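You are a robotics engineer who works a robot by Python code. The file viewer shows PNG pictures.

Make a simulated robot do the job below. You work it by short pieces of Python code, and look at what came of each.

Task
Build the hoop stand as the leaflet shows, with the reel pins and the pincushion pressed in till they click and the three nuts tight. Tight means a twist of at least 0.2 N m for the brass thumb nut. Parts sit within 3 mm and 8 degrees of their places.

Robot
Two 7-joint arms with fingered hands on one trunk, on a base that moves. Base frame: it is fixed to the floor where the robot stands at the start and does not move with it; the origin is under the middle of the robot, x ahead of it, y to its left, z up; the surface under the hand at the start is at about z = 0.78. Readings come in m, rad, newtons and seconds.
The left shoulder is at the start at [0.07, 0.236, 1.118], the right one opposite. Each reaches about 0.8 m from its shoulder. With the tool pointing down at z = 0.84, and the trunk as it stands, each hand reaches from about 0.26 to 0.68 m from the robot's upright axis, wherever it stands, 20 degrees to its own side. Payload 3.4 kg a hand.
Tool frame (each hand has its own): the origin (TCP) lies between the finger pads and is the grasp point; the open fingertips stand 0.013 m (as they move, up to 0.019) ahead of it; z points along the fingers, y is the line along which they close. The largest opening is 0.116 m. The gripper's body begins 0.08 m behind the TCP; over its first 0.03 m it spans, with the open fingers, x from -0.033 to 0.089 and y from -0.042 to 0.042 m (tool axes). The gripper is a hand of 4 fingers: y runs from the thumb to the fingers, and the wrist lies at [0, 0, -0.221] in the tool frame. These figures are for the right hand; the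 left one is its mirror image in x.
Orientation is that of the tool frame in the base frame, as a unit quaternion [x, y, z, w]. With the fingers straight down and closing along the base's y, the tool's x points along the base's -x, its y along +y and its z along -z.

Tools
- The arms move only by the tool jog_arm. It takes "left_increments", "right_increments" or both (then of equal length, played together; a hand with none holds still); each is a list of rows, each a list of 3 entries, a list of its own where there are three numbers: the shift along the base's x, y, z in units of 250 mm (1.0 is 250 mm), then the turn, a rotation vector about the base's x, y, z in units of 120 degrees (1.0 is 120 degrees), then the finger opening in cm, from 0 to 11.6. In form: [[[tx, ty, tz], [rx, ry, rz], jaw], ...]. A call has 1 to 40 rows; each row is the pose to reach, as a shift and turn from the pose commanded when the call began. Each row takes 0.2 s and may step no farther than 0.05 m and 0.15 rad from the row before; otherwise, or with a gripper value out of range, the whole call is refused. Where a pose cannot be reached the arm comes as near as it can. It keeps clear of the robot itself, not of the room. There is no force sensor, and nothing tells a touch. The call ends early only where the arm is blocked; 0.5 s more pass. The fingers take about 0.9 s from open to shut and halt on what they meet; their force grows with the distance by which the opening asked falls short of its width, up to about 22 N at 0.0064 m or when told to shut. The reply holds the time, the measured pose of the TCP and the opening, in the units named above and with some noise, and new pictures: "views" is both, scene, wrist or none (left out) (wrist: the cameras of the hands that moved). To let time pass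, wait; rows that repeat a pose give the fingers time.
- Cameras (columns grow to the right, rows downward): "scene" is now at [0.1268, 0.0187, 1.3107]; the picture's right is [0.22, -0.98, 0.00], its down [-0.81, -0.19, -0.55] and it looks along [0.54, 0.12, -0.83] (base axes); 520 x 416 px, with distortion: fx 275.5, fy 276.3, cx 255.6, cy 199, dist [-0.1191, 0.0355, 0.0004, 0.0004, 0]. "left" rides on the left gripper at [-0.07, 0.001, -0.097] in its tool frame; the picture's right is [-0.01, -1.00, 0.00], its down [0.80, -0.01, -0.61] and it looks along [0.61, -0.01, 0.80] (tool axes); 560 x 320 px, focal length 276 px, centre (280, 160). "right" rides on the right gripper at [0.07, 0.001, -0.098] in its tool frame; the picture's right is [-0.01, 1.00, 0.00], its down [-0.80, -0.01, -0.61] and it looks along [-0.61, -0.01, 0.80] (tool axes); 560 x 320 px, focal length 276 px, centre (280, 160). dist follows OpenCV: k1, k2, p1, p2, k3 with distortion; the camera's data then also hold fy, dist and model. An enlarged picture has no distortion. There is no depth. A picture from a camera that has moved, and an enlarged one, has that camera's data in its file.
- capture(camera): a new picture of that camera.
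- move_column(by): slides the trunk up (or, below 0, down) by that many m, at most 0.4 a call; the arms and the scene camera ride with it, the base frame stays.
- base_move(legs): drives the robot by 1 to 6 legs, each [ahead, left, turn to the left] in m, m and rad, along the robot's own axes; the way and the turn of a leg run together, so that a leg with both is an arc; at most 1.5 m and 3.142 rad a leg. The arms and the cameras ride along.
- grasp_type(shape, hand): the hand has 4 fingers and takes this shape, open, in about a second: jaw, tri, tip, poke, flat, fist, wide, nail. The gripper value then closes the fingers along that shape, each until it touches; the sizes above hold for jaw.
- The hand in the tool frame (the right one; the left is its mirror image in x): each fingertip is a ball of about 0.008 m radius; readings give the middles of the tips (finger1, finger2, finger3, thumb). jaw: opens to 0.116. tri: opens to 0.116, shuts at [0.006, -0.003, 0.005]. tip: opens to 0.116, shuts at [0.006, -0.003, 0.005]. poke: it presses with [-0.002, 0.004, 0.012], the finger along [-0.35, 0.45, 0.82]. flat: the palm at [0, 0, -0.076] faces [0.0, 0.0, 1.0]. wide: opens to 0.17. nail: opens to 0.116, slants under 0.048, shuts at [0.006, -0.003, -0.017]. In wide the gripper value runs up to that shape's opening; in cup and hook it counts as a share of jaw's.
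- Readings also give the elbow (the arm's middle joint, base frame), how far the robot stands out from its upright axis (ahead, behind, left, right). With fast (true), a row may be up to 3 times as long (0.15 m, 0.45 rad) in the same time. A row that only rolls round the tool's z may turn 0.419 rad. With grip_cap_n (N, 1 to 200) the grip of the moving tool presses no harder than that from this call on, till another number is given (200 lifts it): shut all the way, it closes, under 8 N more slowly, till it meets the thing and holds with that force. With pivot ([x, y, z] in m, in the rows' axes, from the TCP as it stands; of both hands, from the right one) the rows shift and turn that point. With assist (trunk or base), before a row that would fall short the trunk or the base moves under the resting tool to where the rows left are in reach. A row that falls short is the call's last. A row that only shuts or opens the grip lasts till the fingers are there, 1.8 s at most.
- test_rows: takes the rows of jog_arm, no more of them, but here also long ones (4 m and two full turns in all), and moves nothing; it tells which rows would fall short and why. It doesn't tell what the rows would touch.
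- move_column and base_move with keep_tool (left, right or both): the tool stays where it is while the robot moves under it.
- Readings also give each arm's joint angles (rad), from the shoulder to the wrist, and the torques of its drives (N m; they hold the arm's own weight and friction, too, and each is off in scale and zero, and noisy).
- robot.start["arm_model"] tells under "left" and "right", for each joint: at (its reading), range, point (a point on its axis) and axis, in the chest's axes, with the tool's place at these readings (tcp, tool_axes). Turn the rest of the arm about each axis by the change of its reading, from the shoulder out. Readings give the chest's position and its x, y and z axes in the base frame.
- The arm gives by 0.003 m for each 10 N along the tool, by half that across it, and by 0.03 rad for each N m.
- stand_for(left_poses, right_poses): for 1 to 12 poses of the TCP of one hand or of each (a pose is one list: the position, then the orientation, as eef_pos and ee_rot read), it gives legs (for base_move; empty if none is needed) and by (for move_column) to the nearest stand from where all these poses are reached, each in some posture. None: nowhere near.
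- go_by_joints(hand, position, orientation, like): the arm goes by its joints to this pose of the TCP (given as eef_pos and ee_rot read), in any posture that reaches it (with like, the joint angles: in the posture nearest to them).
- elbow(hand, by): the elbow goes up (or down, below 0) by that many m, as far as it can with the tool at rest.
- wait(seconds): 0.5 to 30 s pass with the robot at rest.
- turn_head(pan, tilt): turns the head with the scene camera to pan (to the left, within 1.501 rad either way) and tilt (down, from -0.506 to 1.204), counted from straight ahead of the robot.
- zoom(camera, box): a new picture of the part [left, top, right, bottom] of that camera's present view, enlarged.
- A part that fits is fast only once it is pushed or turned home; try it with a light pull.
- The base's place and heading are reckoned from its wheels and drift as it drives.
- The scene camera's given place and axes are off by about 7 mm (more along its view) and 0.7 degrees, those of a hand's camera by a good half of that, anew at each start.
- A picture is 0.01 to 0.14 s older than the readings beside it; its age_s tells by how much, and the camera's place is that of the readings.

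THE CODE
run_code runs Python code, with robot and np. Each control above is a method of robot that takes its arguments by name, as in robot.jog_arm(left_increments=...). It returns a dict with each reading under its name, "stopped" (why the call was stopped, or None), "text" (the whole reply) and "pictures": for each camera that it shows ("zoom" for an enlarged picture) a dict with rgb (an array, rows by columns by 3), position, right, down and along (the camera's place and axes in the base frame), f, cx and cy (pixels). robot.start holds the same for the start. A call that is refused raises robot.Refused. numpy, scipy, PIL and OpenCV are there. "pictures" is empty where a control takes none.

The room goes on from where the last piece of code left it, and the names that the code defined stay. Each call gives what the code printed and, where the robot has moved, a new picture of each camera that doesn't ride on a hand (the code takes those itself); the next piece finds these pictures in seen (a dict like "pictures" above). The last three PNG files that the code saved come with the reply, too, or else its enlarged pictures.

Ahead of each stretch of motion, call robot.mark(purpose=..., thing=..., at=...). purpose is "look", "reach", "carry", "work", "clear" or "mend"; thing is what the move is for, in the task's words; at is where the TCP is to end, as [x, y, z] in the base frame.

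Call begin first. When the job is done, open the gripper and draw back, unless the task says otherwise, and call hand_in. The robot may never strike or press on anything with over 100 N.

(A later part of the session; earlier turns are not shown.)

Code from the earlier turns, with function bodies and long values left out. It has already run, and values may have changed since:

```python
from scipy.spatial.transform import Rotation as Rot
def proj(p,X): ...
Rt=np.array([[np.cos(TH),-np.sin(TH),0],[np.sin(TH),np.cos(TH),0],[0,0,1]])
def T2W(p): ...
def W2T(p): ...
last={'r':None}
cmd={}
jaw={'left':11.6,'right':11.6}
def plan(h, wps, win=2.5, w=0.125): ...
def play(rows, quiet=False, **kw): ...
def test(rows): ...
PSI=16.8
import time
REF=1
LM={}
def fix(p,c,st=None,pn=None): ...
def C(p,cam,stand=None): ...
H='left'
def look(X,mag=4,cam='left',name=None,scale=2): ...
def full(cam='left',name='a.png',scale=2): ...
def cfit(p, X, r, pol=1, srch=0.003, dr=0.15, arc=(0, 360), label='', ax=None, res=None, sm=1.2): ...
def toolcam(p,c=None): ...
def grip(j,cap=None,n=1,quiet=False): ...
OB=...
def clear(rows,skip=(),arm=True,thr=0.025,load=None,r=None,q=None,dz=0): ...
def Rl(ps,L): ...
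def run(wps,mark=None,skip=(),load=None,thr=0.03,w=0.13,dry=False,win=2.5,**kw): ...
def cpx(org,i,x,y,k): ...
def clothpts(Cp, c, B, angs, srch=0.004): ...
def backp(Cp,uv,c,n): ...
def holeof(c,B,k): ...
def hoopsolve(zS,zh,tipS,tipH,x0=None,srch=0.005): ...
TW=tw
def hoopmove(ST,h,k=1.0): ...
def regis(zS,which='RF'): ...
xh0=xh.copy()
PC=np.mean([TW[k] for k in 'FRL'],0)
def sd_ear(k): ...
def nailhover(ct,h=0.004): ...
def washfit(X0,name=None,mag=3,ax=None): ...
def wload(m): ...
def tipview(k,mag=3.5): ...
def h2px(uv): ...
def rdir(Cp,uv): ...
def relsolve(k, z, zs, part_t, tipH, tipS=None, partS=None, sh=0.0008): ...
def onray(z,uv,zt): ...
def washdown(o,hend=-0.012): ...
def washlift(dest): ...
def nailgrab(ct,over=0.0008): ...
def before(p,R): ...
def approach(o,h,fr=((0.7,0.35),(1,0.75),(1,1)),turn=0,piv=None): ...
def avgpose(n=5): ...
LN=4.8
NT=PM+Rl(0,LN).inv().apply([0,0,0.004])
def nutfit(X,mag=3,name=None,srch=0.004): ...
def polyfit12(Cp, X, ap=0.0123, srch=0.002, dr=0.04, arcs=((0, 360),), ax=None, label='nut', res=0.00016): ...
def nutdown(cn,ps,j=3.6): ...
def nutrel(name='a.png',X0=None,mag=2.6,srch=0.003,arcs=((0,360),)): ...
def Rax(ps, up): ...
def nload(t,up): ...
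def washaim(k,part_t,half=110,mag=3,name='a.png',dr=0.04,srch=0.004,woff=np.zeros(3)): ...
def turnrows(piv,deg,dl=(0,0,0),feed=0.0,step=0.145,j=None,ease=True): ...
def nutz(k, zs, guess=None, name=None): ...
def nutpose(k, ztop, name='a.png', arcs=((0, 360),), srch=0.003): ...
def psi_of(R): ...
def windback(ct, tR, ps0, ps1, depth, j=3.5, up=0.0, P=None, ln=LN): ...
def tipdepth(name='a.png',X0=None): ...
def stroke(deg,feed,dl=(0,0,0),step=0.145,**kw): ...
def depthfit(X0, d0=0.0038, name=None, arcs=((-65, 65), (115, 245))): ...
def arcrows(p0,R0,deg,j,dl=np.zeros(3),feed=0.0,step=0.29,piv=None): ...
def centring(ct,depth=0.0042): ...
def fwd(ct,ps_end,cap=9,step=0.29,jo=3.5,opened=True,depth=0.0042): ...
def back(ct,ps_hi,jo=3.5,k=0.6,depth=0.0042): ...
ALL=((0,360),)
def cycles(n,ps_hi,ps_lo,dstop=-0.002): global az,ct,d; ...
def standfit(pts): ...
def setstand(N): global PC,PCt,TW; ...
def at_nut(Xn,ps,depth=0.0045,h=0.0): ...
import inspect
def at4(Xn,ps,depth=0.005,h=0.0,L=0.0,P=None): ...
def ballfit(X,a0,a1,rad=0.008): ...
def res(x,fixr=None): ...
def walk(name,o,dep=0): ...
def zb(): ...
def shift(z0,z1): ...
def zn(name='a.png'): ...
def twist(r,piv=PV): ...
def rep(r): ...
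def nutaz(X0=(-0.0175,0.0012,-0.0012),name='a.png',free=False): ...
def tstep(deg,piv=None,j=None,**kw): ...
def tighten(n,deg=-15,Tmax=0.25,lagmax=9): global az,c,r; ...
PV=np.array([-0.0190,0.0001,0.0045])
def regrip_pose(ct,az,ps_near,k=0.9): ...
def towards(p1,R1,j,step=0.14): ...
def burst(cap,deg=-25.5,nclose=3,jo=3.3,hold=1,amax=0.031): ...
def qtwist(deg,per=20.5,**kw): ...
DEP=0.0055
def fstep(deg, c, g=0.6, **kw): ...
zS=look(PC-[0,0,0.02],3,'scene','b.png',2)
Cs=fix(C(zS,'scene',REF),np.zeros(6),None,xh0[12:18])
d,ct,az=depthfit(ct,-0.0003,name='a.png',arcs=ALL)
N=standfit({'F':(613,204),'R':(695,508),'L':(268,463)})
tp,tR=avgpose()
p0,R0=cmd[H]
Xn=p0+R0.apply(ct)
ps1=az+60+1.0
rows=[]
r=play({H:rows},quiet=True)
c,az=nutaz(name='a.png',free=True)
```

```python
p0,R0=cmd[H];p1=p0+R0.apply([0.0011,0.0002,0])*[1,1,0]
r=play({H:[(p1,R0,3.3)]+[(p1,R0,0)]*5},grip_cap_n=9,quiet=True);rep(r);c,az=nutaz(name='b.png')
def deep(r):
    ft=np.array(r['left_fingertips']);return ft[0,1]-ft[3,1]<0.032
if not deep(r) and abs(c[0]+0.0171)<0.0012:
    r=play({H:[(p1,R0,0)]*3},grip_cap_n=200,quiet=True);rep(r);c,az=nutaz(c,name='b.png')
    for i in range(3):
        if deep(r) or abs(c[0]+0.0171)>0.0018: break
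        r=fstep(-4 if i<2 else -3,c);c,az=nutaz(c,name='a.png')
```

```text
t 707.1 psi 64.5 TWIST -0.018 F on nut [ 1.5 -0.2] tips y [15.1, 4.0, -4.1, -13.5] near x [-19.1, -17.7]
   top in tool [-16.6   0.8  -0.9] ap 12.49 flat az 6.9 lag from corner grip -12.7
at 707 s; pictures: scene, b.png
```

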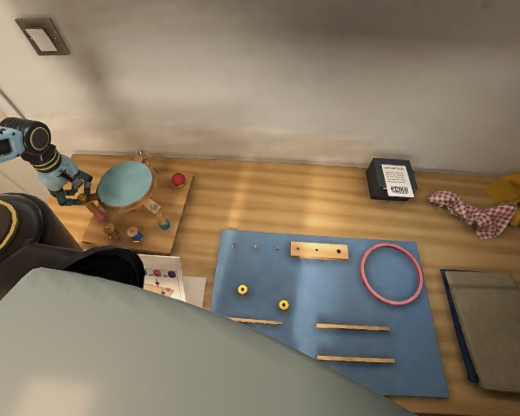

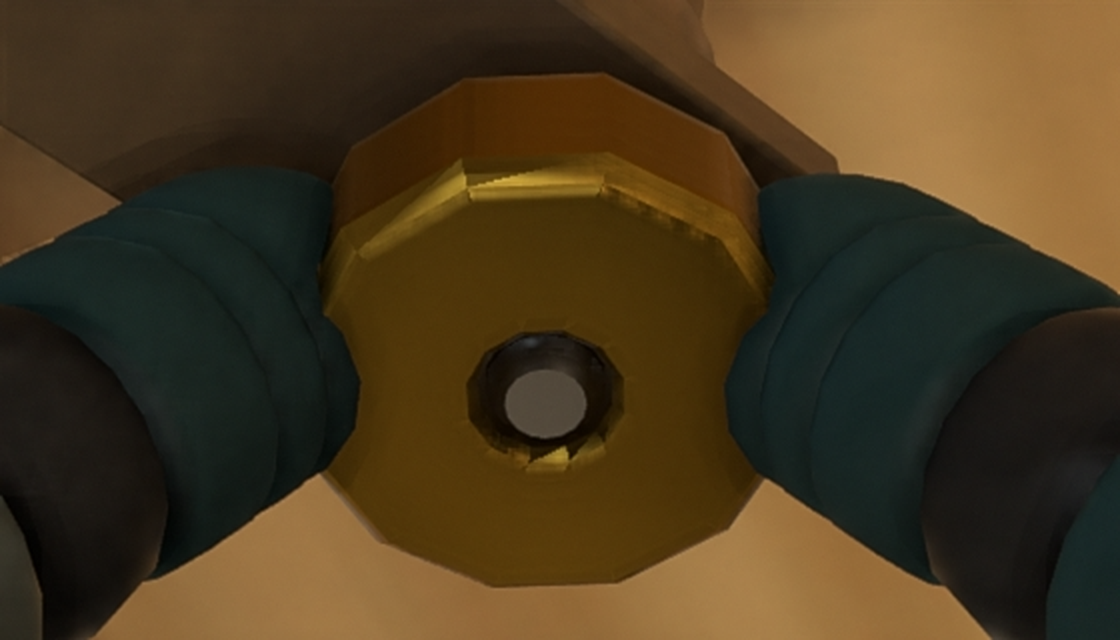

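```python
def nutaz(X0=(-0.0172,0.0009,-0.0009),name='a.png',free=False):
    # the bore first (wide search), then the flats' azimuth
    z=zn(name);Ct=toolcam(z);R=cmd[H][1];up=R.inv().apply([0,0,1.]);X0=np.array(X0,float);ps=psi_of(R)
    if not free: X0=Ct['position']+(X0-Ct['position'])*((-0.0009-Ct['position'][2])/(X0[2]-Ct['position'][2]))
    best=None
    for dx in (0,-0.004,0.004):
        c,ap,ph_,sc=polyfit12(Ct,X0+[dx,0,0]-up*0.0013,0.01255,srch=0.0025,dr=0.025 if free else 0.008,ax=-up,arcs=[(a-PSI,b-PSI) for a,b in ((-60,60),(120,240))],res=0.00014)
        if best is None or sc>best[3]*1.1: best=(c,ap,ph_,sc)
    c,ap,ph_,sc=best;c=Ct['position']+(c-Ct['position'])*(0.5+0.5*0.01255/ap if free else 1)+up*0.0013
    Rm=Rot.align_vectors([-up],[[0,0,1]])[0].as_matrix()@Rt;n=R.apply(Rm@[np.cos(np.radians(ph_)),np.sin(np.radians(ph_)),0])@Rt;az=np.degrees(np.arctan2(n[1],n[0]))%30
    print('   top in tool',(c*1000).round(1),'ap',round(ap*1000,2),'sc',round(sc,2),'flat az',round(az,1),'lag from corner grip',round((az-ps)%30-15,1));return c,az
robot.mark(purpose='mend',thing='brass thumb nut',at=[float(x) for x in cmd[H][0]])
r=fstep(-14,c);c,az=nutaz(c,name='b.png')
for i in range(2):
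    lag=(az-psi_of(cmd[H][1]))%30-15
    if abs(c[0]+0.0171)>0.0018 or lag>7: break
    r=fstep(-7,c);c,az=nutaz(c,name='a.png')
```

```text
t 707.8 psi 50.7 TWIST 0.005 F on nut [-0.8 -4.6] tips y [15.1, 4.6, -3.4, -13.5] near x [-19.1, -17.7]
   top in tool [-19.1   1.4  -1.1] ap 12.51 sc 0.95 flat az 6.5 lag from corner grip 0.8
at 708 s; pictures: scene, b.png
```

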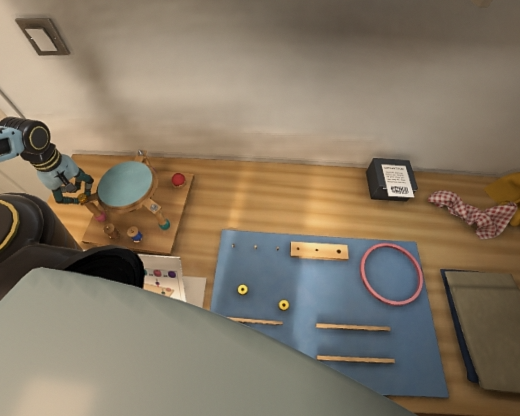

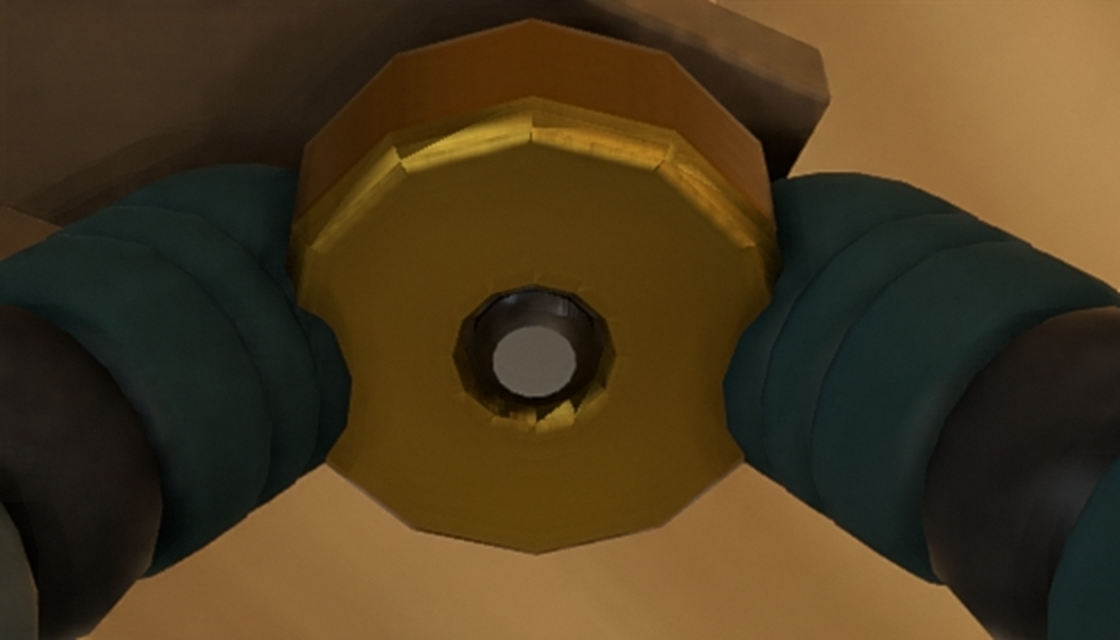

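```python
r=fstep(-7,c,g=0.9);c,az=nutaz(c,name='a.png')
```

```text
t 708.6 psi 43.7 TWIST -0.114 F on nut [-3.4 -6.4] tips y [15.1, 6.4, -3.4, -13.5] near x [-19.1, -17.7]
   top in tool [-19.3   0.7  -0.9] ap 12.53 sc 0.92 flat az 8.4 lag from corner grip 9.8
at 709 s; pictures: scene, a.png
```

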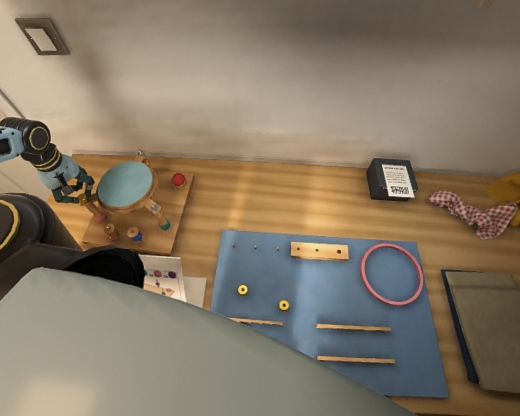

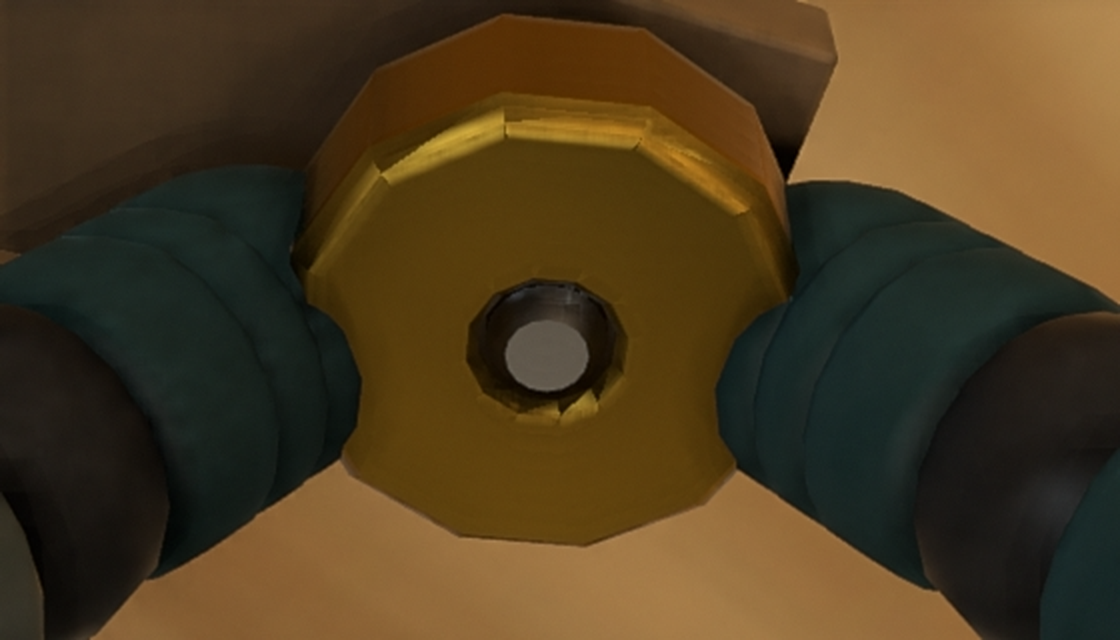

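```python
r=grip(3.3,quiet=True);rep(r);r_free=r;c,az=nutaz(name=None,free=True);d,ct,az=depthfit(c,-0.0003,name='a.png',arcs=ALL)
zS=look(PC-[0,0,0.02],3,'scene','b.png',2);Cs=fix(C(zS,'scene',REF),np.zeros(6),None,xh0[12:18])
print({k:np.round(np.array(proj(Cs,v))*2,1) for k,v in TW.items()});tp,tR=avgpose();print(W2T(tp+tR.apply(ct)))
p=full('left','c.png')
```

```text
t 710.0 psi 43.5 TWIST -0.019 F on nut [0.2 0.3] tips y [24.1, 24.0, -24.5, -24.6] near x [-19.7, -17.9]
   top in tool [-15.1  -0.7   1.3] ap 12.03 sc 1.04 flat az 9.5 lag from corner grip 10.8
tip depth -1.07 (score 1.52 ) top in tool [-16.3  -0.6   0.3] ap 12.78 flat az 8.7 hand 43.7 lag -5.0
{'F': array([618.3, 215.3]), 'R': array([697.4, 521.1]), 'L': array([274. , 476.2])}
[0.6426 0.3727 0.918 ]
at 713 s; pictures: scene, a.png, b.png, c.png
```

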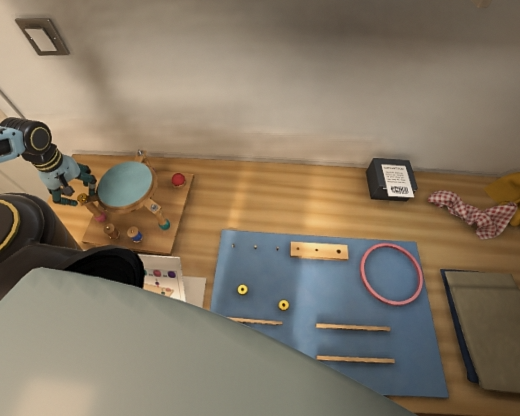

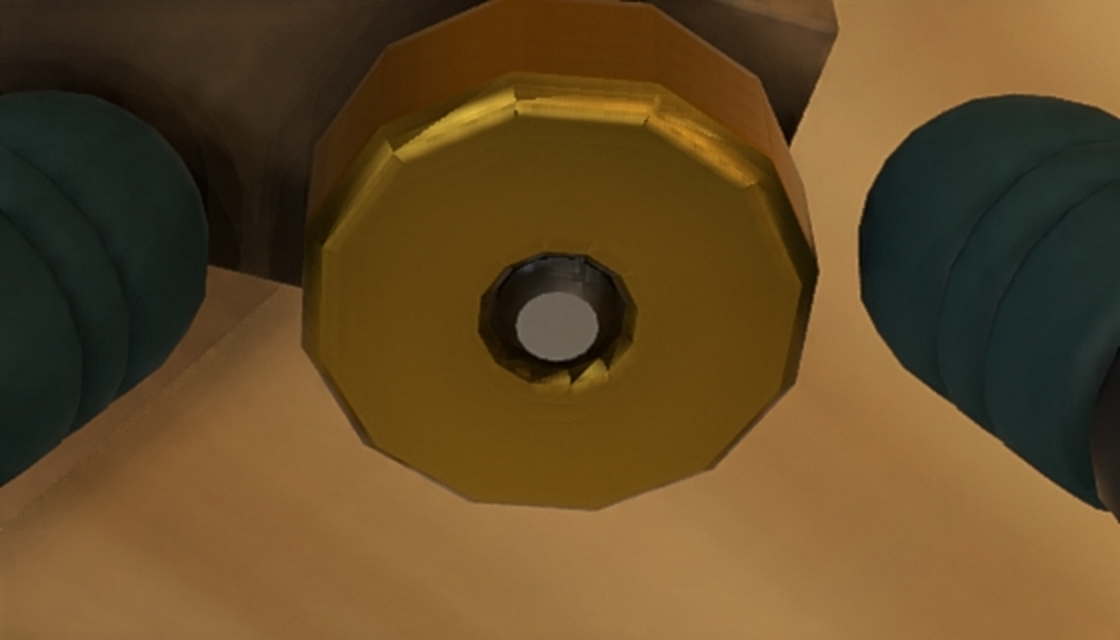

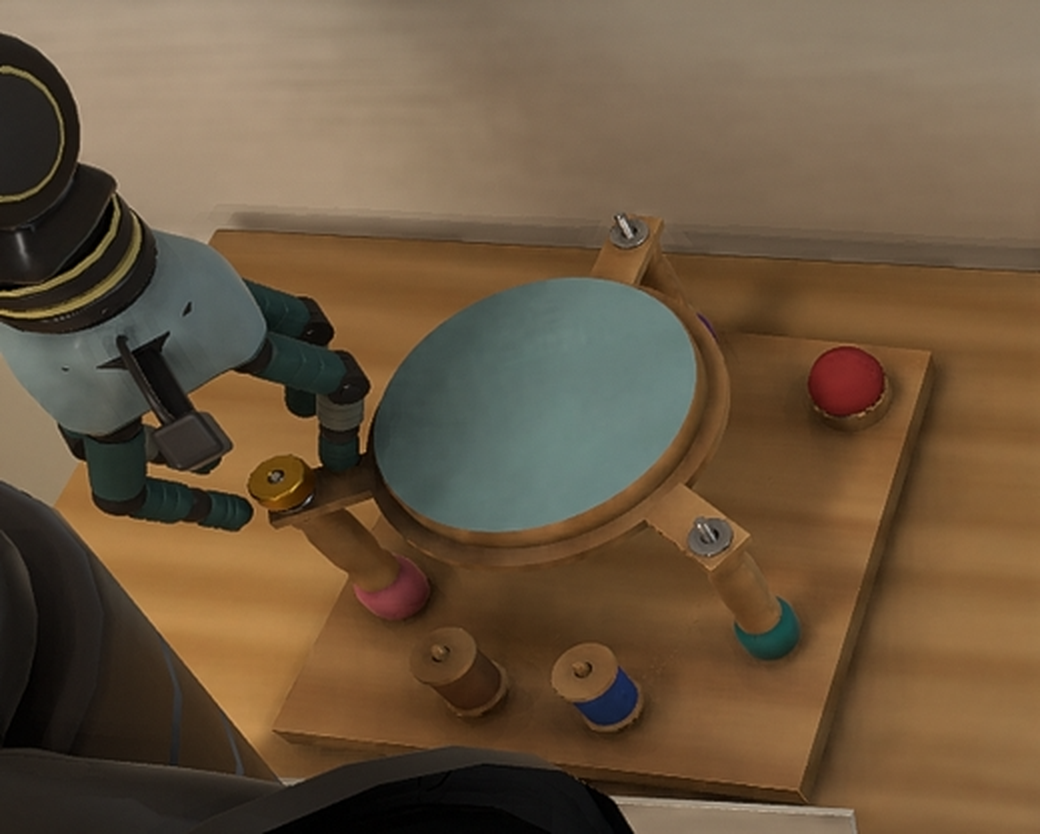

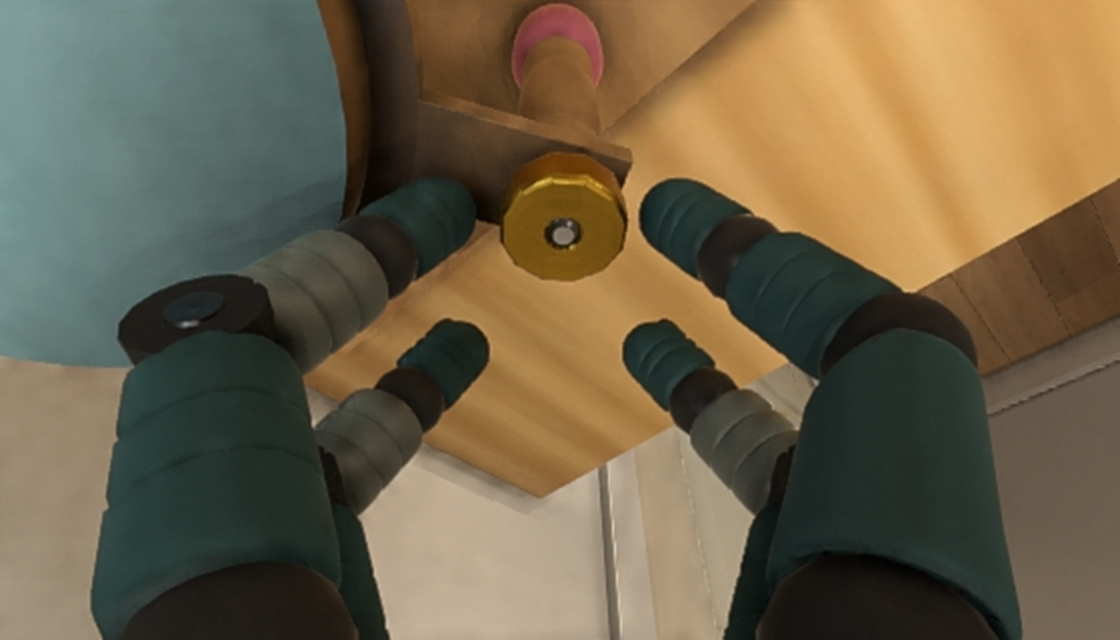

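```python
ct=np.array([-0.0165,-0.0006,-0.0002]);az=8.9
r=back(ct,143.9,jo=3.4,k=0.8,depth=DEP);r=robot.wait(seconds=0.5);last['r']=r;rep(r);c,az=nutaz(name='a.png',free=True);az_before=az
```

```text
t 715.0 psi 143.7 TWIST -0.049 F on nut [-0.2  0. ] tips y [25.3, 24.6, -25.7, -25.6] near x [-19.3, -18.8]
   top in tool [-17.5   1.5  -0.7] ap 12.49 sc 1.04 flat az 9.8 lag from corner grip 0.9
at 715 s; pictures: scene, a.png
```

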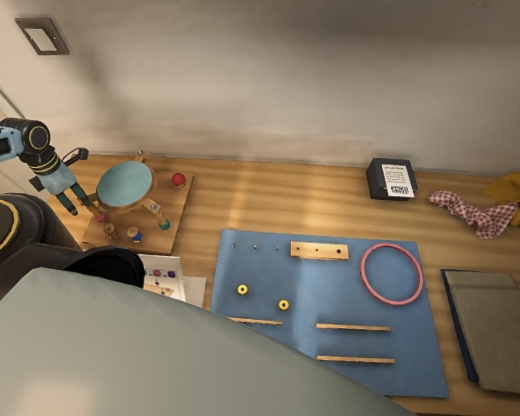

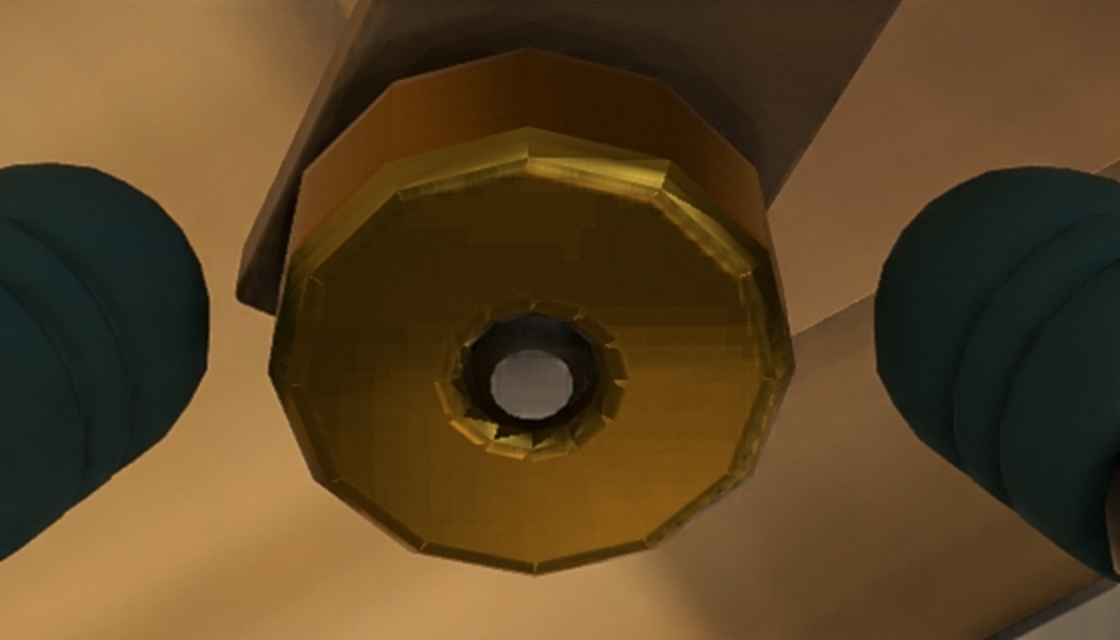

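```python
def snap(cap=200,degs=(-20,-4),nclose=5,jo=3.4,dl=(0,0,0)):
    p0,R0=cmd[H];p0=p0+R0.apply(dl)*[1,1,0];X=p0+R0.apply(PV)
    robot.mark(purpose='work',thing='brass thumb nut',at=[float(x) for x in p0])
    r1=play({H:[(p0,R0,0)]*nclose},grip_cap_n=cap,quiet=True);ft=np.array(r1['left_fingertips'])
    if ft[0,1]-ft[3,1]>0.0375: r1=play({H:[(p0,R0,0)]*2},quiet=True)
    rows=[];R=R0
    for d_ in degs:
        R=Rot.from_rotvec([0,0,np.radians(d_)])*R;rows.append((X-R.apply(PV),R,0))
    R=Rot.from_rotvec([0,0,np.radians(-1.5)])*R;rows.append((X-R.apply(PV),R,jo))
    r=play({H:rows},fast=True,quiet=True);rep(r1);rep(r);return r
r=snap(dl=(-0.0003,0.0004,0));c,az=nutaz(name='a.png',free=True);print('advance',round((az_before-az+8)%30-8,1))
```

```text
t 717.5 psi 143.6 TWIST 0.029 F on nut [-0.1  0.1] tips y [17.7, 4.2, -5.6, -15.4] near x [-19.2, -18.4]
t 718.7 psi 118.2 TWIST -0.008 F on nut [-0.2  0.1] tips y [26.0, 15.7, -17.0, -25.5] near x [-19.1, -19.8]
   top in tool [-14.7   1.3   1.1] ap 12.09 sc 1.12 flat az 11.6 lag from corner grip -1.8
advance -1.8
at 719 s; pictures: scene, a.png
```

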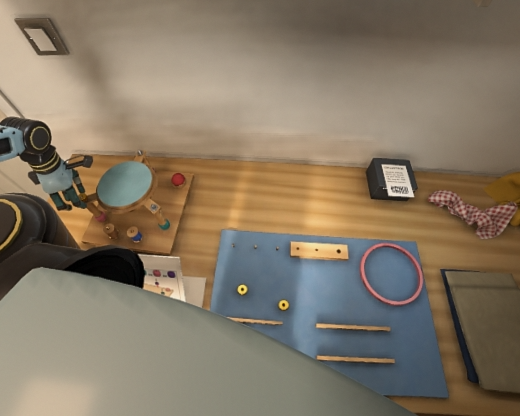

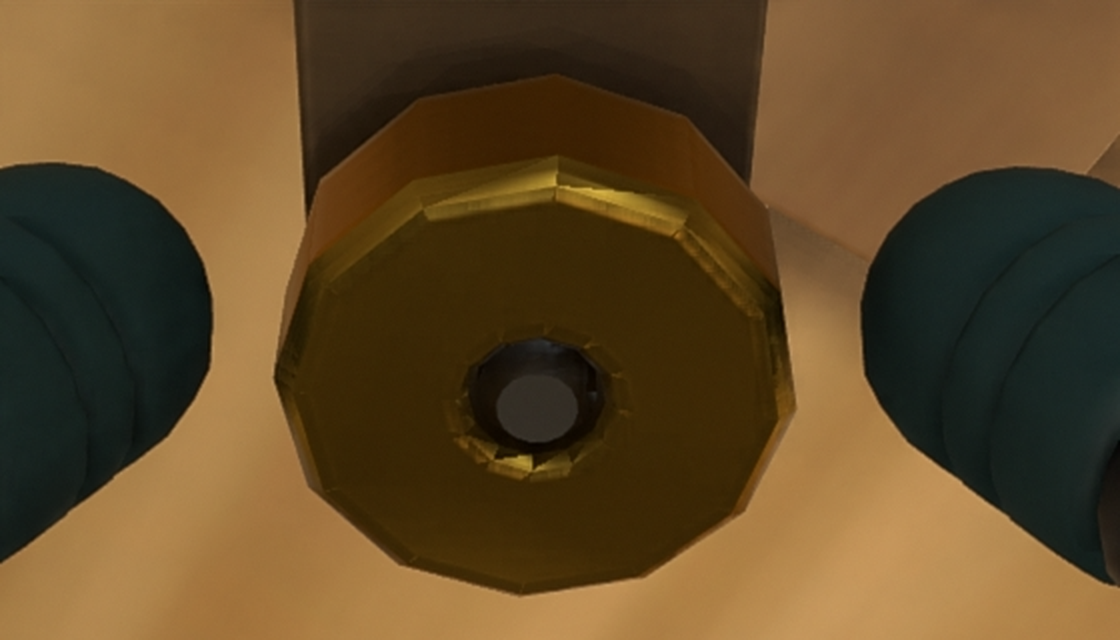

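```python
d,ct,az=depthfit([-0.016,0.0013,-0.001],-0.0003,arcs=ALL);d,ct,az=depthfit(ct,-0.0003,arcs=ALL)
def check(ct,az,ok=lambda r:not deep(r) and np.linalg.norm(twist(r)[1])<5):
    p0,R0=cmd[H];e=(ct-[-0.0170,0.0009,0])*[1,1,0];p1=p0+R0.apply(e)*[1,1,0]*0.7;lag=(az-psi_of(R0)+10)%30-25
    robot.mark(purpose='work',thing='brass thumb nut',at=[float(x) for x in p1])
    r=play({H:[(p1,R0,jaw[H])]*(1 if np.linalg.norm(e)>0.0007 else 0)+[(p1,R0,0)]*6},grip_cap_n=9,quiet=True);rep(r);lag=(az-psi_of(R0))%30-15
    if lag>12: lag-=30 if lag>16 else 0
    if ok(r):
        r=tstep(-(14.5-lag))
        if ok(r):
            r=play({H:[(cmd[H][0],cmd[H][1],0)]*2},grip_cap_n=200,quiet=True);rep(r)
            for dg in (-4,-4,-3):
                if not ok(r): break
                r=tstep(dg)
    T=twist(r)[0];r=grip(3.4,cap=9,quiet=True);rep(r);return T
T=check(ct,az);d,ct,az=depthfit([-0.017,0.001,-0.001],-0.0003,arcs=ALL,name='a.png');d,ct,az=depthfit(ct,-0.0003,arcs=ALL)
```

```text
tip depth -0.09 (score 1.18 ) top in tool [-16.3   1.3  -1. ] ap 12.53 flat az 9.2 hand 118.3 lag 10.9
tip depth -0.1 (score 1.19 ) top in tool [-16.3   1.2  -0.9] ap 12.54 flat az 9.5 hand 118.3 lag 11.3
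t 720.8 psi 118.2 TWIST -0.008 F on nut [ 0.2 -0.6] tips y [19.3, 7.2, -4.7, -18.9] near x [-19.0, -18.8]
t 721.9 psi 100.2 TWIST -0.079 F on nut [0.8 0.9] tips y [19.3, 7.2, -4.7, -18.9] near x [-19.0, -18.8]
t 722.7 psi 100.2 TWIST -0.039 F on nut [0.3 0.8] tips y [18.1, 6.1, -4.7, -18.9] near x [-18.7, -18.8]
t 723.5 psi 96.0 TWIST -0.085 F on nut [1.6 1. ] tips y [18.1, 6.1, -3.7, -18.9] near x [-18.7, -18.8]
t 724.2 psi 92.3 TWIST -0.295 F on nut [ 0.7 -0.1] tips y [17.3, 6.1, -3.7, -17.2] near x [-19.4, -18.7]
t 724.7 psi 89.8 TWIST -0.333 F on nut [0.6 0.4] tips y [18.0, 6.1, -3.7, -17.2] near x [-18.8, -18.7]
t 726.0 psi 89.0 TWIST -0.01 F on nut [-0.   0.2] tips y [25.0, 25.2, -24.0, -24.8] near x [-19.4, -19.3]
tip depth -0.15 (score 1.29 ) top in tool [-17.1   0.9  -1.6] ap 12.72 flat az 9.1 hand 89.3 lag 9.8
tip depth -0.14 (score 1.3 ) top in tool [-17.3   0.9  -1.9] ap 12.63 flat az 9.1 hand 89.3 lag 9.8
at 726 s; pictures: scene, a.png
```

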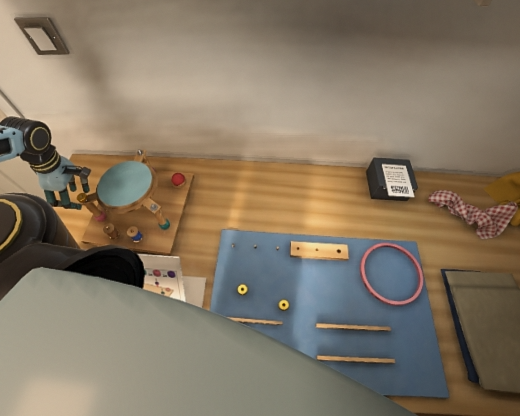

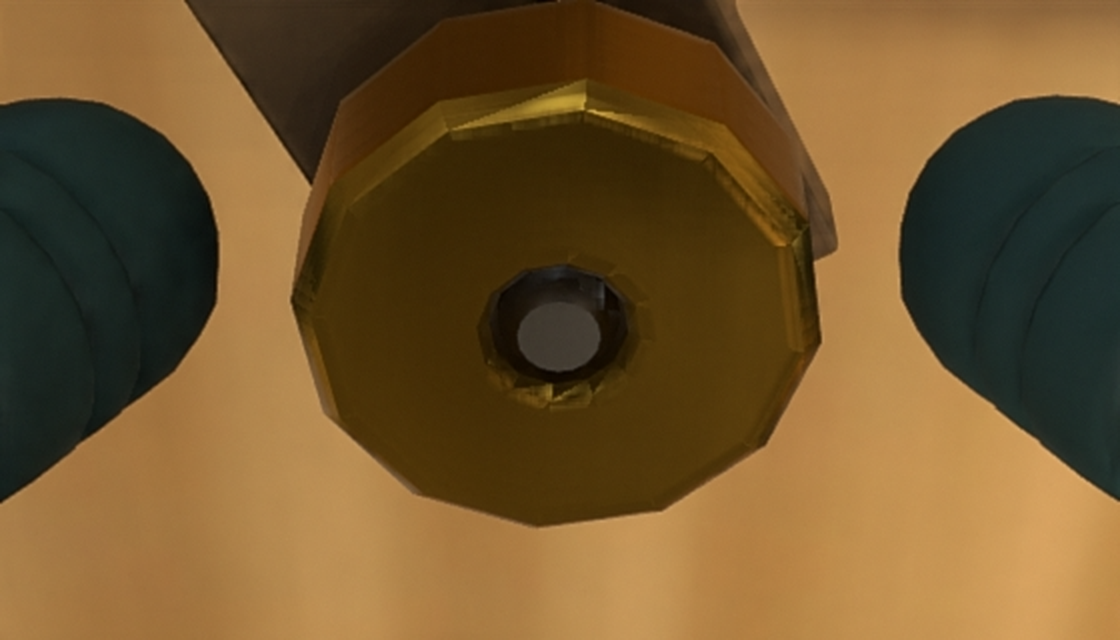

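```python
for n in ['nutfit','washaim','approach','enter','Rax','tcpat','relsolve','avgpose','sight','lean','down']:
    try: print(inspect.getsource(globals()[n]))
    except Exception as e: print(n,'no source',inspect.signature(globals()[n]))
print(NT,LN,list(OB));print(last['r']['chest position'],last['r']['left_joint angles'],W2T(np.array(last['r']['left_elbow'])))
```

```text
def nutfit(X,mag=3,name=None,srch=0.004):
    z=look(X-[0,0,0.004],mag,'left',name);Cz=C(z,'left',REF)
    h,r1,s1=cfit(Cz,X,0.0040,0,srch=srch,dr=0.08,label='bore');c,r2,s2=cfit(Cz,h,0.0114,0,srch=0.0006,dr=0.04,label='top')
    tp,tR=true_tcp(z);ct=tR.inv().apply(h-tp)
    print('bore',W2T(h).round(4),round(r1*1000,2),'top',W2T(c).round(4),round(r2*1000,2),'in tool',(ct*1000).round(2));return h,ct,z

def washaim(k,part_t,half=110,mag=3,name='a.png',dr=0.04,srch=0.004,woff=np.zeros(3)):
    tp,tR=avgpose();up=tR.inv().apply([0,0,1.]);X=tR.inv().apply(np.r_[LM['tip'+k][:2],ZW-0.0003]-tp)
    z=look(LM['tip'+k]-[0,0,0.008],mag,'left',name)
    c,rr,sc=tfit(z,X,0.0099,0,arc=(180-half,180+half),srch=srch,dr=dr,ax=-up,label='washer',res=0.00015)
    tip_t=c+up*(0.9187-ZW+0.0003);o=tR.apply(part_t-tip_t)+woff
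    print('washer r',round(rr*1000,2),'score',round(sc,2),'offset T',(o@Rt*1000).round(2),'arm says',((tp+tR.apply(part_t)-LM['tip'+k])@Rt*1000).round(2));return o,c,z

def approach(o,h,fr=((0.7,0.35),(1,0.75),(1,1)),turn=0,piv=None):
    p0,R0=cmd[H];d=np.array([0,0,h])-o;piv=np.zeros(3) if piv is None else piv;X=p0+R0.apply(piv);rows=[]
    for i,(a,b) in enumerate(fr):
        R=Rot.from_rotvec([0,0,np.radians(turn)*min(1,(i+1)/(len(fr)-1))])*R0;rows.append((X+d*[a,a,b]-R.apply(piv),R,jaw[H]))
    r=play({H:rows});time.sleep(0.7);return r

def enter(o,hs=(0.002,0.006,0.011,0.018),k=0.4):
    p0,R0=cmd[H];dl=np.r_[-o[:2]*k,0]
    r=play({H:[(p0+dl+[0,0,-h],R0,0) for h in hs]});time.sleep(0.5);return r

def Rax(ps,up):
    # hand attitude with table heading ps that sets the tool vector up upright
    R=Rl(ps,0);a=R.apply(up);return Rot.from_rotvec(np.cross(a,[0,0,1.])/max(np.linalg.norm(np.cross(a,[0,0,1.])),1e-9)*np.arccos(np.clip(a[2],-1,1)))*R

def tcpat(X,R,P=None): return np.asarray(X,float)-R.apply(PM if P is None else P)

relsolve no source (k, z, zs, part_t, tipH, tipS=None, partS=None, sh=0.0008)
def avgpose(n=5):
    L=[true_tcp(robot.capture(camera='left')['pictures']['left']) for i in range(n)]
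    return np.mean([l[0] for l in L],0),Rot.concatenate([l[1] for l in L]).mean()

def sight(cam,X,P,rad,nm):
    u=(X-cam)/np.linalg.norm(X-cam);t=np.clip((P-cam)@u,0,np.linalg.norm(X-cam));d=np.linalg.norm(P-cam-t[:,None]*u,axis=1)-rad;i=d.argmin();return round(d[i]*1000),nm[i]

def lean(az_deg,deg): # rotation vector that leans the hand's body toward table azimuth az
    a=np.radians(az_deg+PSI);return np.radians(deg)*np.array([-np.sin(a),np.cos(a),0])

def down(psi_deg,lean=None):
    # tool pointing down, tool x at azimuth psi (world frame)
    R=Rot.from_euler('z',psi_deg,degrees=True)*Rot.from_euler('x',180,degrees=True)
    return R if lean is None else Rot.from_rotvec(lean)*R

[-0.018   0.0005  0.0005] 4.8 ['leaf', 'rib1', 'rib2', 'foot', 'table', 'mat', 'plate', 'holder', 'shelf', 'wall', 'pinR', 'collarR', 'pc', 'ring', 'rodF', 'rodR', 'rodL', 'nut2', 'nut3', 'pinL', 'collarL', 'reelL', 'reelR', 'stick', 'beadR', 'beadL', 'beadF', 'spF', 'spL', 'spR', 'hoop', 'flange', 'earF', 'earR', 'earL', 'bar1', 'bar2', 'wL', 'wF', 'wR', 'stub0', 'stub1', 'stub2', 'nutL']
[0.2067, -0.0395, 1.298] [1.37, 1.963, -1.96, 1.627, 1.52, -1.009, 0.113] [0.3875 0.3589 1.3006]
at 726 s; pictures: none, as the robot has not moved
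```

```python
NUTS={}
for k in ('nut2','nut3'):
    z=look(LM[k],6,'scene');Cs_=fix(C(z,'scene',REF),np.zeros(6),None,xh0[12:18])
    h,r1,s1=cfit(Cs_,LM[k],0.0040,0,srch=0.005,dr=0.08,label='bore')
    c_,ap,ph_,sc=polyfit12(Cs_,h-[0,0,0.0013],0.01255,srch=0.0008,dr=0.03,ax=np.array([0,0,1.]),arcs=[(0,360)],res=0.0002)
    NUTS[k]=(h,ph_);print(k,W2T(h),W2T(LM[k]),'ap',ap,'phase',ph_,'sc',sc)
p0,R0=cmd[H]
for k in ('nut3','nut2'):
  for ps in (30,60,90):
    R=Rl(ps,LN);g=np.r_[NUTS[k][0][:2],0.8006+0.04]-R.apply(NT);print(k,ps)
    wp=[dict(p=p0+[0,0,0.045],v=0.02),dict(p=T2W(np.array([0.60,0.15,0.975])),R=Rl((ps+89)/2,LN),j=3.6,v=0.045),dict(p=g+[0,0,0.09],R=R,v=0.045),dict(p=g,v=0.035)]
    run(wp,skip=('nutL',),dry=True,thr=0.035)
```

```text
nut2 [ 0.4728 -0.0629  0.8006] [ 0.473  -0.0637  0.8006] ap 0.011306470236896193 phase 9.87820240694599 sc 1.3601476596815616
nut3 [ 0.4418 -0.1666  0.8006] [ 0.442  -0.1673  0.8006] ap 0.01131575944417158 phase 1.6546795882173009 sc 1.2877625335880605
nut3 30
21 rows; earL 10mm(f-1-1,0), wL 11mm(f-1-1,0), rodL 12mm(f-11,0), spL 15mm(f-11,0), flange 18mm(f-11,0), hoop 22mm(f-11,0), leaf 26mm(body,12), nut3 29mm(f-11,20)
   ik err 0.0071 joint margin 0.0 end q [ 1.06  0.46 -1.93  2.01  0.84 -1.37  1.14] elbow [0.5866 0.0814 1.1647]
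NOT RUN left hand would fall short: row 12 (row 12: joint 4 at its end (1 is at the shoulder); short by 0.023 m and 0.035 rad; another posture of the arm reaches the last pose; with assist the robot looks for a place from which the rows are in reach) []
nut3 60
21 rows; earL 10mm(f-1-1,0), wL 11mm(f-1-1,0), rodL 12mm(f-11,0), spL 15mm(f-11,0), flange 18mm(f-11,0), hoop 22mm(f-11,0), leaf 25mm(body,12), nut3 29mm(f-11,20)
   ik err 0.0 joint margin 0.0 end q [ 1.06  0.46 -1.93  2.01  0.89 -1.38  1.65] elbow [0.586  0.0818 1.1636]
NOT RUN every row is in reach []
nut3 90
21 rows; earL 10mm(f-1-1,0), wL 11mm(f-1-1,0), rodL 12mm(f-11,0), spL 15mm(f-11,0), flange 18mm(f-11,0), leaf 21mm(body,12), hoop 22mm(f-11,0), nut3 30mm(f-11,20)
   ik err 0.0 joint margin 0.01 end q [ 1.05  0.46 -1.92  2.01  0.92 -1.37  2.16] elbow [0.5855 0.0823 1.1626]
NOT RUN every row is in reach []
nut2 30
18 rows; earL 10mm(f-1-1,0), wL 11mm(f-1-1,0), rodL 12mm(f-11,0), spL 15mm(f-11,0), leaf 15mm(body,11), flange 18mm(f-11,0), hoop 22mm(f-11,0), nut2 29mm(f-11,17)
   ik err 0.0214 joint margin 0.0 end q [ 1.04  0.88 -1.98  2.23  0.7  -1.28  0.99] elbow [0.5757 0.1938 1.1911]
NOT RUN left hand would fall short: row 11, 12, 13, 14 (row 11: joint 4 at its end (1 is at the shoulder); short by 0.012 m and 0.017 rad; another posture of the arm reaches the last pose; with assist the robot looks for a place from which the rows are in reach) []
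nut2 60
18 rows; earL 10mm(f-1-1,0), wL 11mm(f-1-1,0), leaf 12mm(body,12), rodL 12mm(f-11,0), spL 15mm(f-11,0), flange 18mm(f-11,0), hoop 22mm(f-11,0), nut2 29mm(f-11,17)
   ik err 0.016 joint margin 0.0 end q [ 1.05  0.88 -1.99  2.23  0.75 -1.29  1.51] elbow [0.5762 0.193  1.1914]
NOT RUN left hand would fall short: row 12, 13 (row 12: joint 4 at its end (1 is at the shoulder); short by 0.047 m and 0.052 rad; another posture of the arm reaches the last pose; with assist the robot looks for a place from which the rows are in reach) []
nut2 90
18 rows; earL 10mm(f-1-1,0), wL 11mm(f-1-1,0), leaf 12mm(body,12), rodL 12mm(f-11,0), spL 15mm(f-11,0), flange 18mm(f-11,0), hoop 22mm(f-11,0), nut2 29mm(f-11,17)
   ik err 0.0113 joint margin 0.0 end q [ 1.05  0.88 -1.99  2.23  0.79 -1.28  2.02] elbow [0.5766 0.1925 1.1917]
NOT RUN left hand would fall short: row 12, 13 (row 12: joint 4 at its end (1 is at the shoulder); short by 0.035 m and 0.0 rad; another posture of the arm reaches the last pose; with assist the robot looks for a place from which the rows are in reach) []
at 726 s; pictures: scene, 2225_zoom.png, 2227_zoom.png
```

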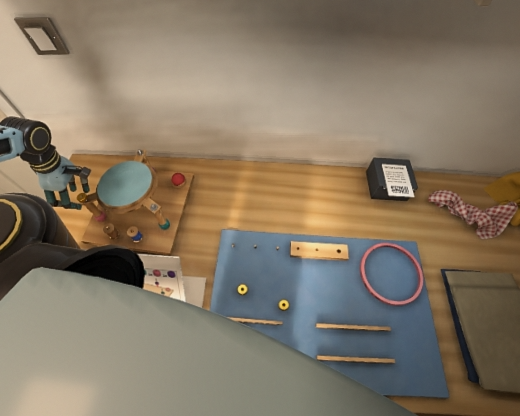

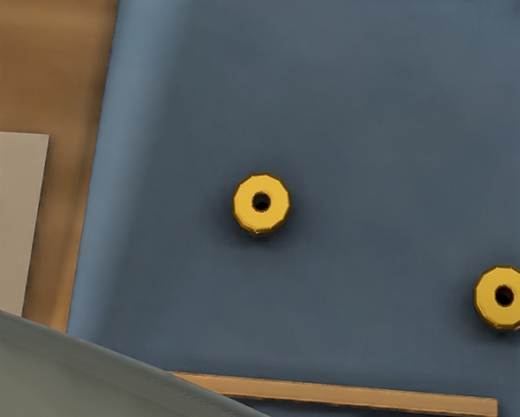

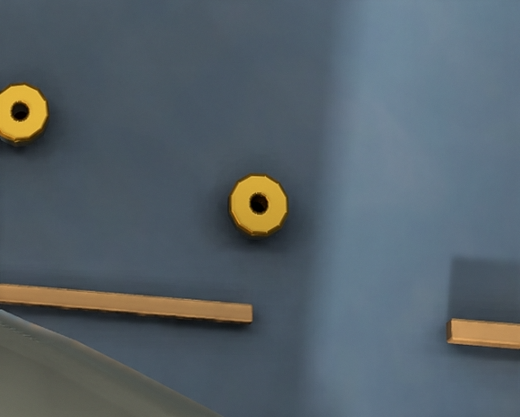

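```python
ps=91.7;R=Rl(ps,LN);g=np.r_[NUTS['nut3'][0][:2],0.8006+0.036]-R.apply(NT)
wp=[dict(p=p0+[0,0,0.04],v=0.02),dict(p=T2W(np.array([0.66,0.17,0.962])),R=R,j=3.7,v=0.045),dict(p=T2W(np.array([0.61,-0.04,0.925])),v=0.045),dict(p=g+[0,0,0.045],v=0.04),dict(p=g,v=0.03)]
rows,q=run(wp,skip=('nutL',),dry=True,thr=0.045)
Rn=R;gg=np.r_[NUTS['nut3'][0][:2],0.8006]-R.apply(NT);clear([(gg,R,3.6),(gg,R,0)],skip=('nut3',),q=q,thr=0.04)
```

```text
21 rows; earL 10mm(f-1-1,0), wL 11mm(f-1-1,0), rodL 12mm(f-11,0), spL 15mm(f-11,0), flange 18mm(f-11,0), hoop 22mm(f-11,0), nut3 26mm(f-11,20), rodR 28mm(f-1-1,7), stick 33mm(f-1-1,20), mat 38mm(f-1-1,20), wR 41mm(f1-1,8), earR 43mm(f1-1,8), table 44mm(f-1-1,20)
   ik err 0.0 joint margin 0.34 end q [ 1.04  0.46 -1.93  2.    0.92 -1.36  2.19] elbow [0.5846 0.0819 1.161 ]
NOT RUN every row is in reach []
2 rows; mat 2mm(f-1-1,0), stick 5mm(f1-1,0), table 8mm(f-1-1,0)
   ik err 0.0 joint margin 0.61 end q [ 0.99  0.42 -1.96  1.89  0.87 -1.29  2.16] elbow [0.5755 0.077  1.1467]
at 726 s; pictures: scene
```

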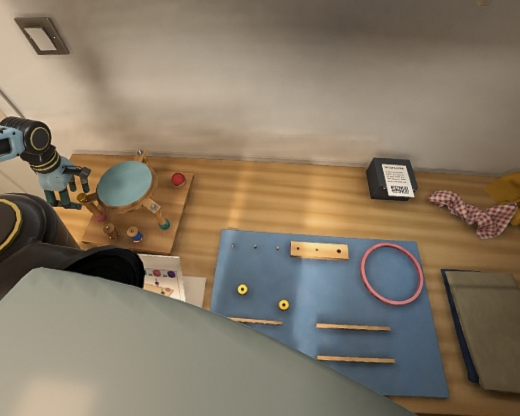

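```python
ps=61.7;R=Rl(ps,LN);g=np.r_[NUTS['nut3'][0][:2],0.8006+0.034]-R.apply(NT)
wp=[dict(p=p0+[0,0,0.04],v=0.02),dict(p=T2W(np.array([0.66,0.17,0.962])),R=Rl(78,LN),j=3.7,v=0.045),dict(p=T2W(np.array([0.61,-0.04,0.925])),R=R,v=0.045),dict(p=g+[0,0,0.045],v=0.04),dict(p=g,v=0.03)]
rows=plan(H,wp,win=2.5,w=0.13);clear(rows,skip=('nutL',));print(test({H:rows}).split('\n')[0])
robot.mark(purpose='reach',thing='second brass thumb nut',at=[float(x) for x in g-[0,0,0.034]])
r=play({H:rows});time.sleep(0.5)
cn,ct,z=nutfit(NUTS['nut3'][0],name='a.png')
c_,ap,ph_,sc=polyfit12(C(z,'left',REF),cn-[0,0,0.0013],0.01255,srch=0.0008,dr=0.03,ax=np.array([0,0,1.]),arcs=[(0,360)]);print(W2T(c_),ap,ph_,sc)
```

```text
21 rows; earL 10mm(f-1-1,0), wL 11mm(f-1-1,0), rodL 12mm(f-11,0), spL 15mm(f-11,0), flange 18mm(f-11,0), hoop 22mm(f-11,0), nut3 24mm(f-11,20)
   ik err 0.0 joint margin 0.32 end q [ 1.04  0.46 -1.93  1.99  0.87 -1.37  1.67] elbow [0.5838 0.0823 1.1597]
every row is in reach
t=731.4 stop=None left p=[ 0.4714 -0.0162  0.8352] err_mm=[-2.7279 -2.0008 -1.4155] rot_err_deg=[ 0.35  0.2  -0.02] w=0.0359
   q=[1.04, 0.449, -1.939, 2.0, 0.871, -1.375, 1.688] tq=[8.47, 0.04, 4.28, 3.17, -0.01, 0.03, -0.05] elbowT=[0.5838 0.0782 1.1622] chest=[0.2088, -0.0432, 1.2987]
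bore [ 0.4434 -0.1663  0.8006] 3.63 top [ 0.4426 -0.1668  0.8006] 12.52 in tool [-18.81   4.04  34.35]
[ 0.443  -0.1662  0.7993] 0.01248889341365687 1.734171239450565 0.936875160562041
at 731 s; pictures: scene, a.png
```

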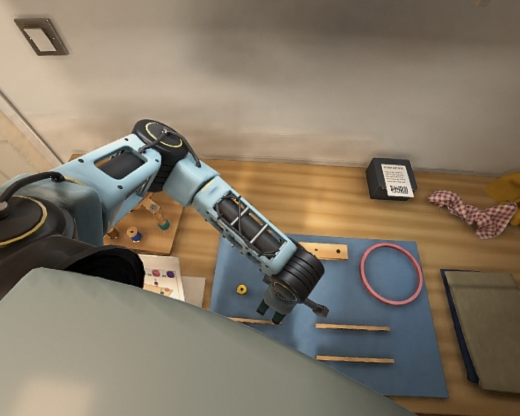

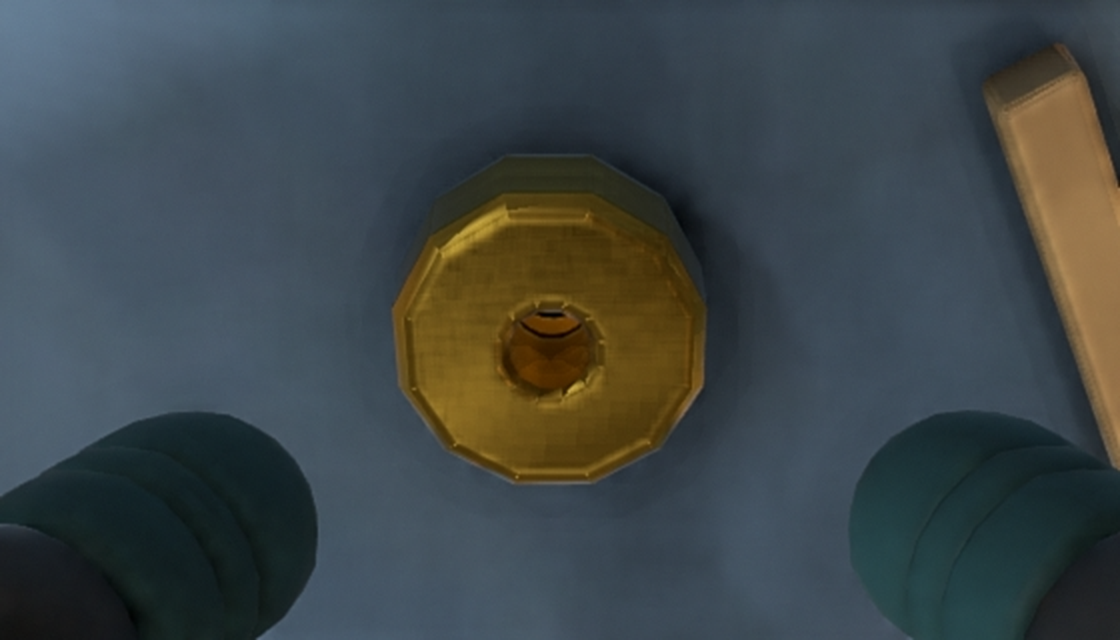

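```python
NT=np.array([-0.0173,0.0007,0.0003])
r=nutdown(c_,61.7,3.5);c1,c2,z=nutrel('a.png');r_free=r
```

```text
5 rows; nut3 2mm(f-1-1,3), mat 2mm(f-1-1,4), stick 11mm(f-1-1,4)
   ik err 0.0 joint margin 0.52 end q [ 1.    0.44 -1.97  1.89  0.83 -1.29  1.65] elbow [0.5778 0.0763 1.1496]
t=732.9 stop=None left p=[ 0.4759 -0.0139  0.8036] err_mm=[-1.2257 -0.5294  0.6407] rot_err_deg=[ 0.11  0.15 -0.12] w=0.0358
   q=[0.986, 0.431, -1.962, 1.897, 0.826, -1.306, 1.655] tq=[7.21, 0.7, 3.02, 2.39, -0.09, -0.07, -0.02] elbowT=[0.578  0.076  1.1462] chest=[0.2084, -0.0434, 1.2988]
nut top in tool [-18.78   1.02   0.17] apothem 12.32 phase -0.6 score 0.91 by size [-17.53   1.03   2.56]
at 733 s; pictures: scene, a.png
```

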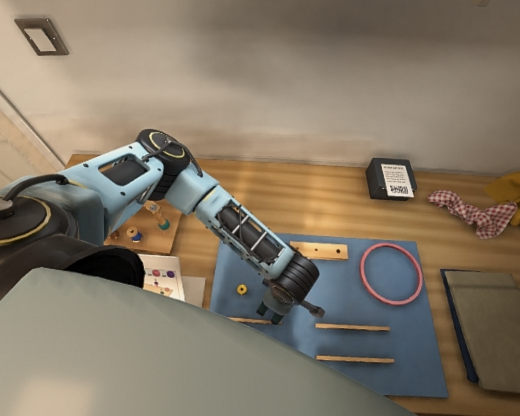

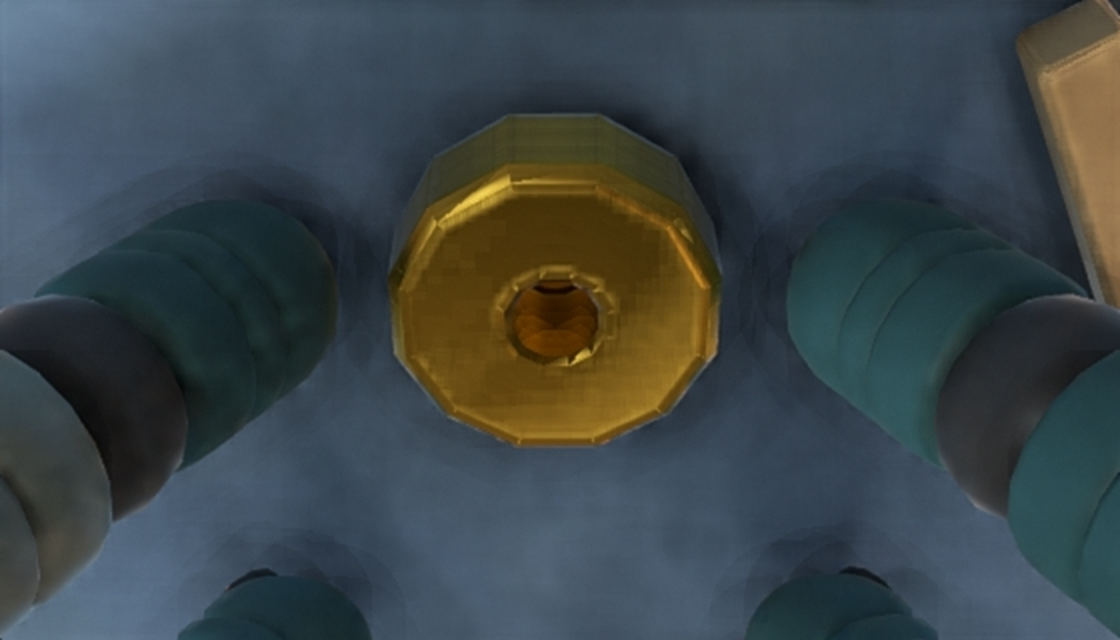

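```python
p0,R0=cmd[H];p1=p0+[0,0,-0.0011]+R0.apply([-0.0004,0.0002,0])
r=play({H:[(p1,R0,3.0)]+[(p1,R0,0)]*6},grip_cap_n=5,quiet=True);rep(r);ft=np.array(r['left_fingertips'])
if ft[0,1]-ft[3,1]>0.0405: r=play({H:[(p1,R0,0)]*2},quiet=True);rep(r)
c1,c2,z=nutrel('a.png')
```

```text
t 734.4 psi 61.7 TWIST -0.002 F on nut [-0.8  0.5] tips y [18.7, 12.2, -12.1, -17.7] near x [-18.3, -18.9]
nut top in tool [-17.65   1.23   0.27] apothem 11.87 phase -1.9 score 0.99 by size [-14.38   1.25   6.43]
at 734 s; pictures: scene, a.png
```

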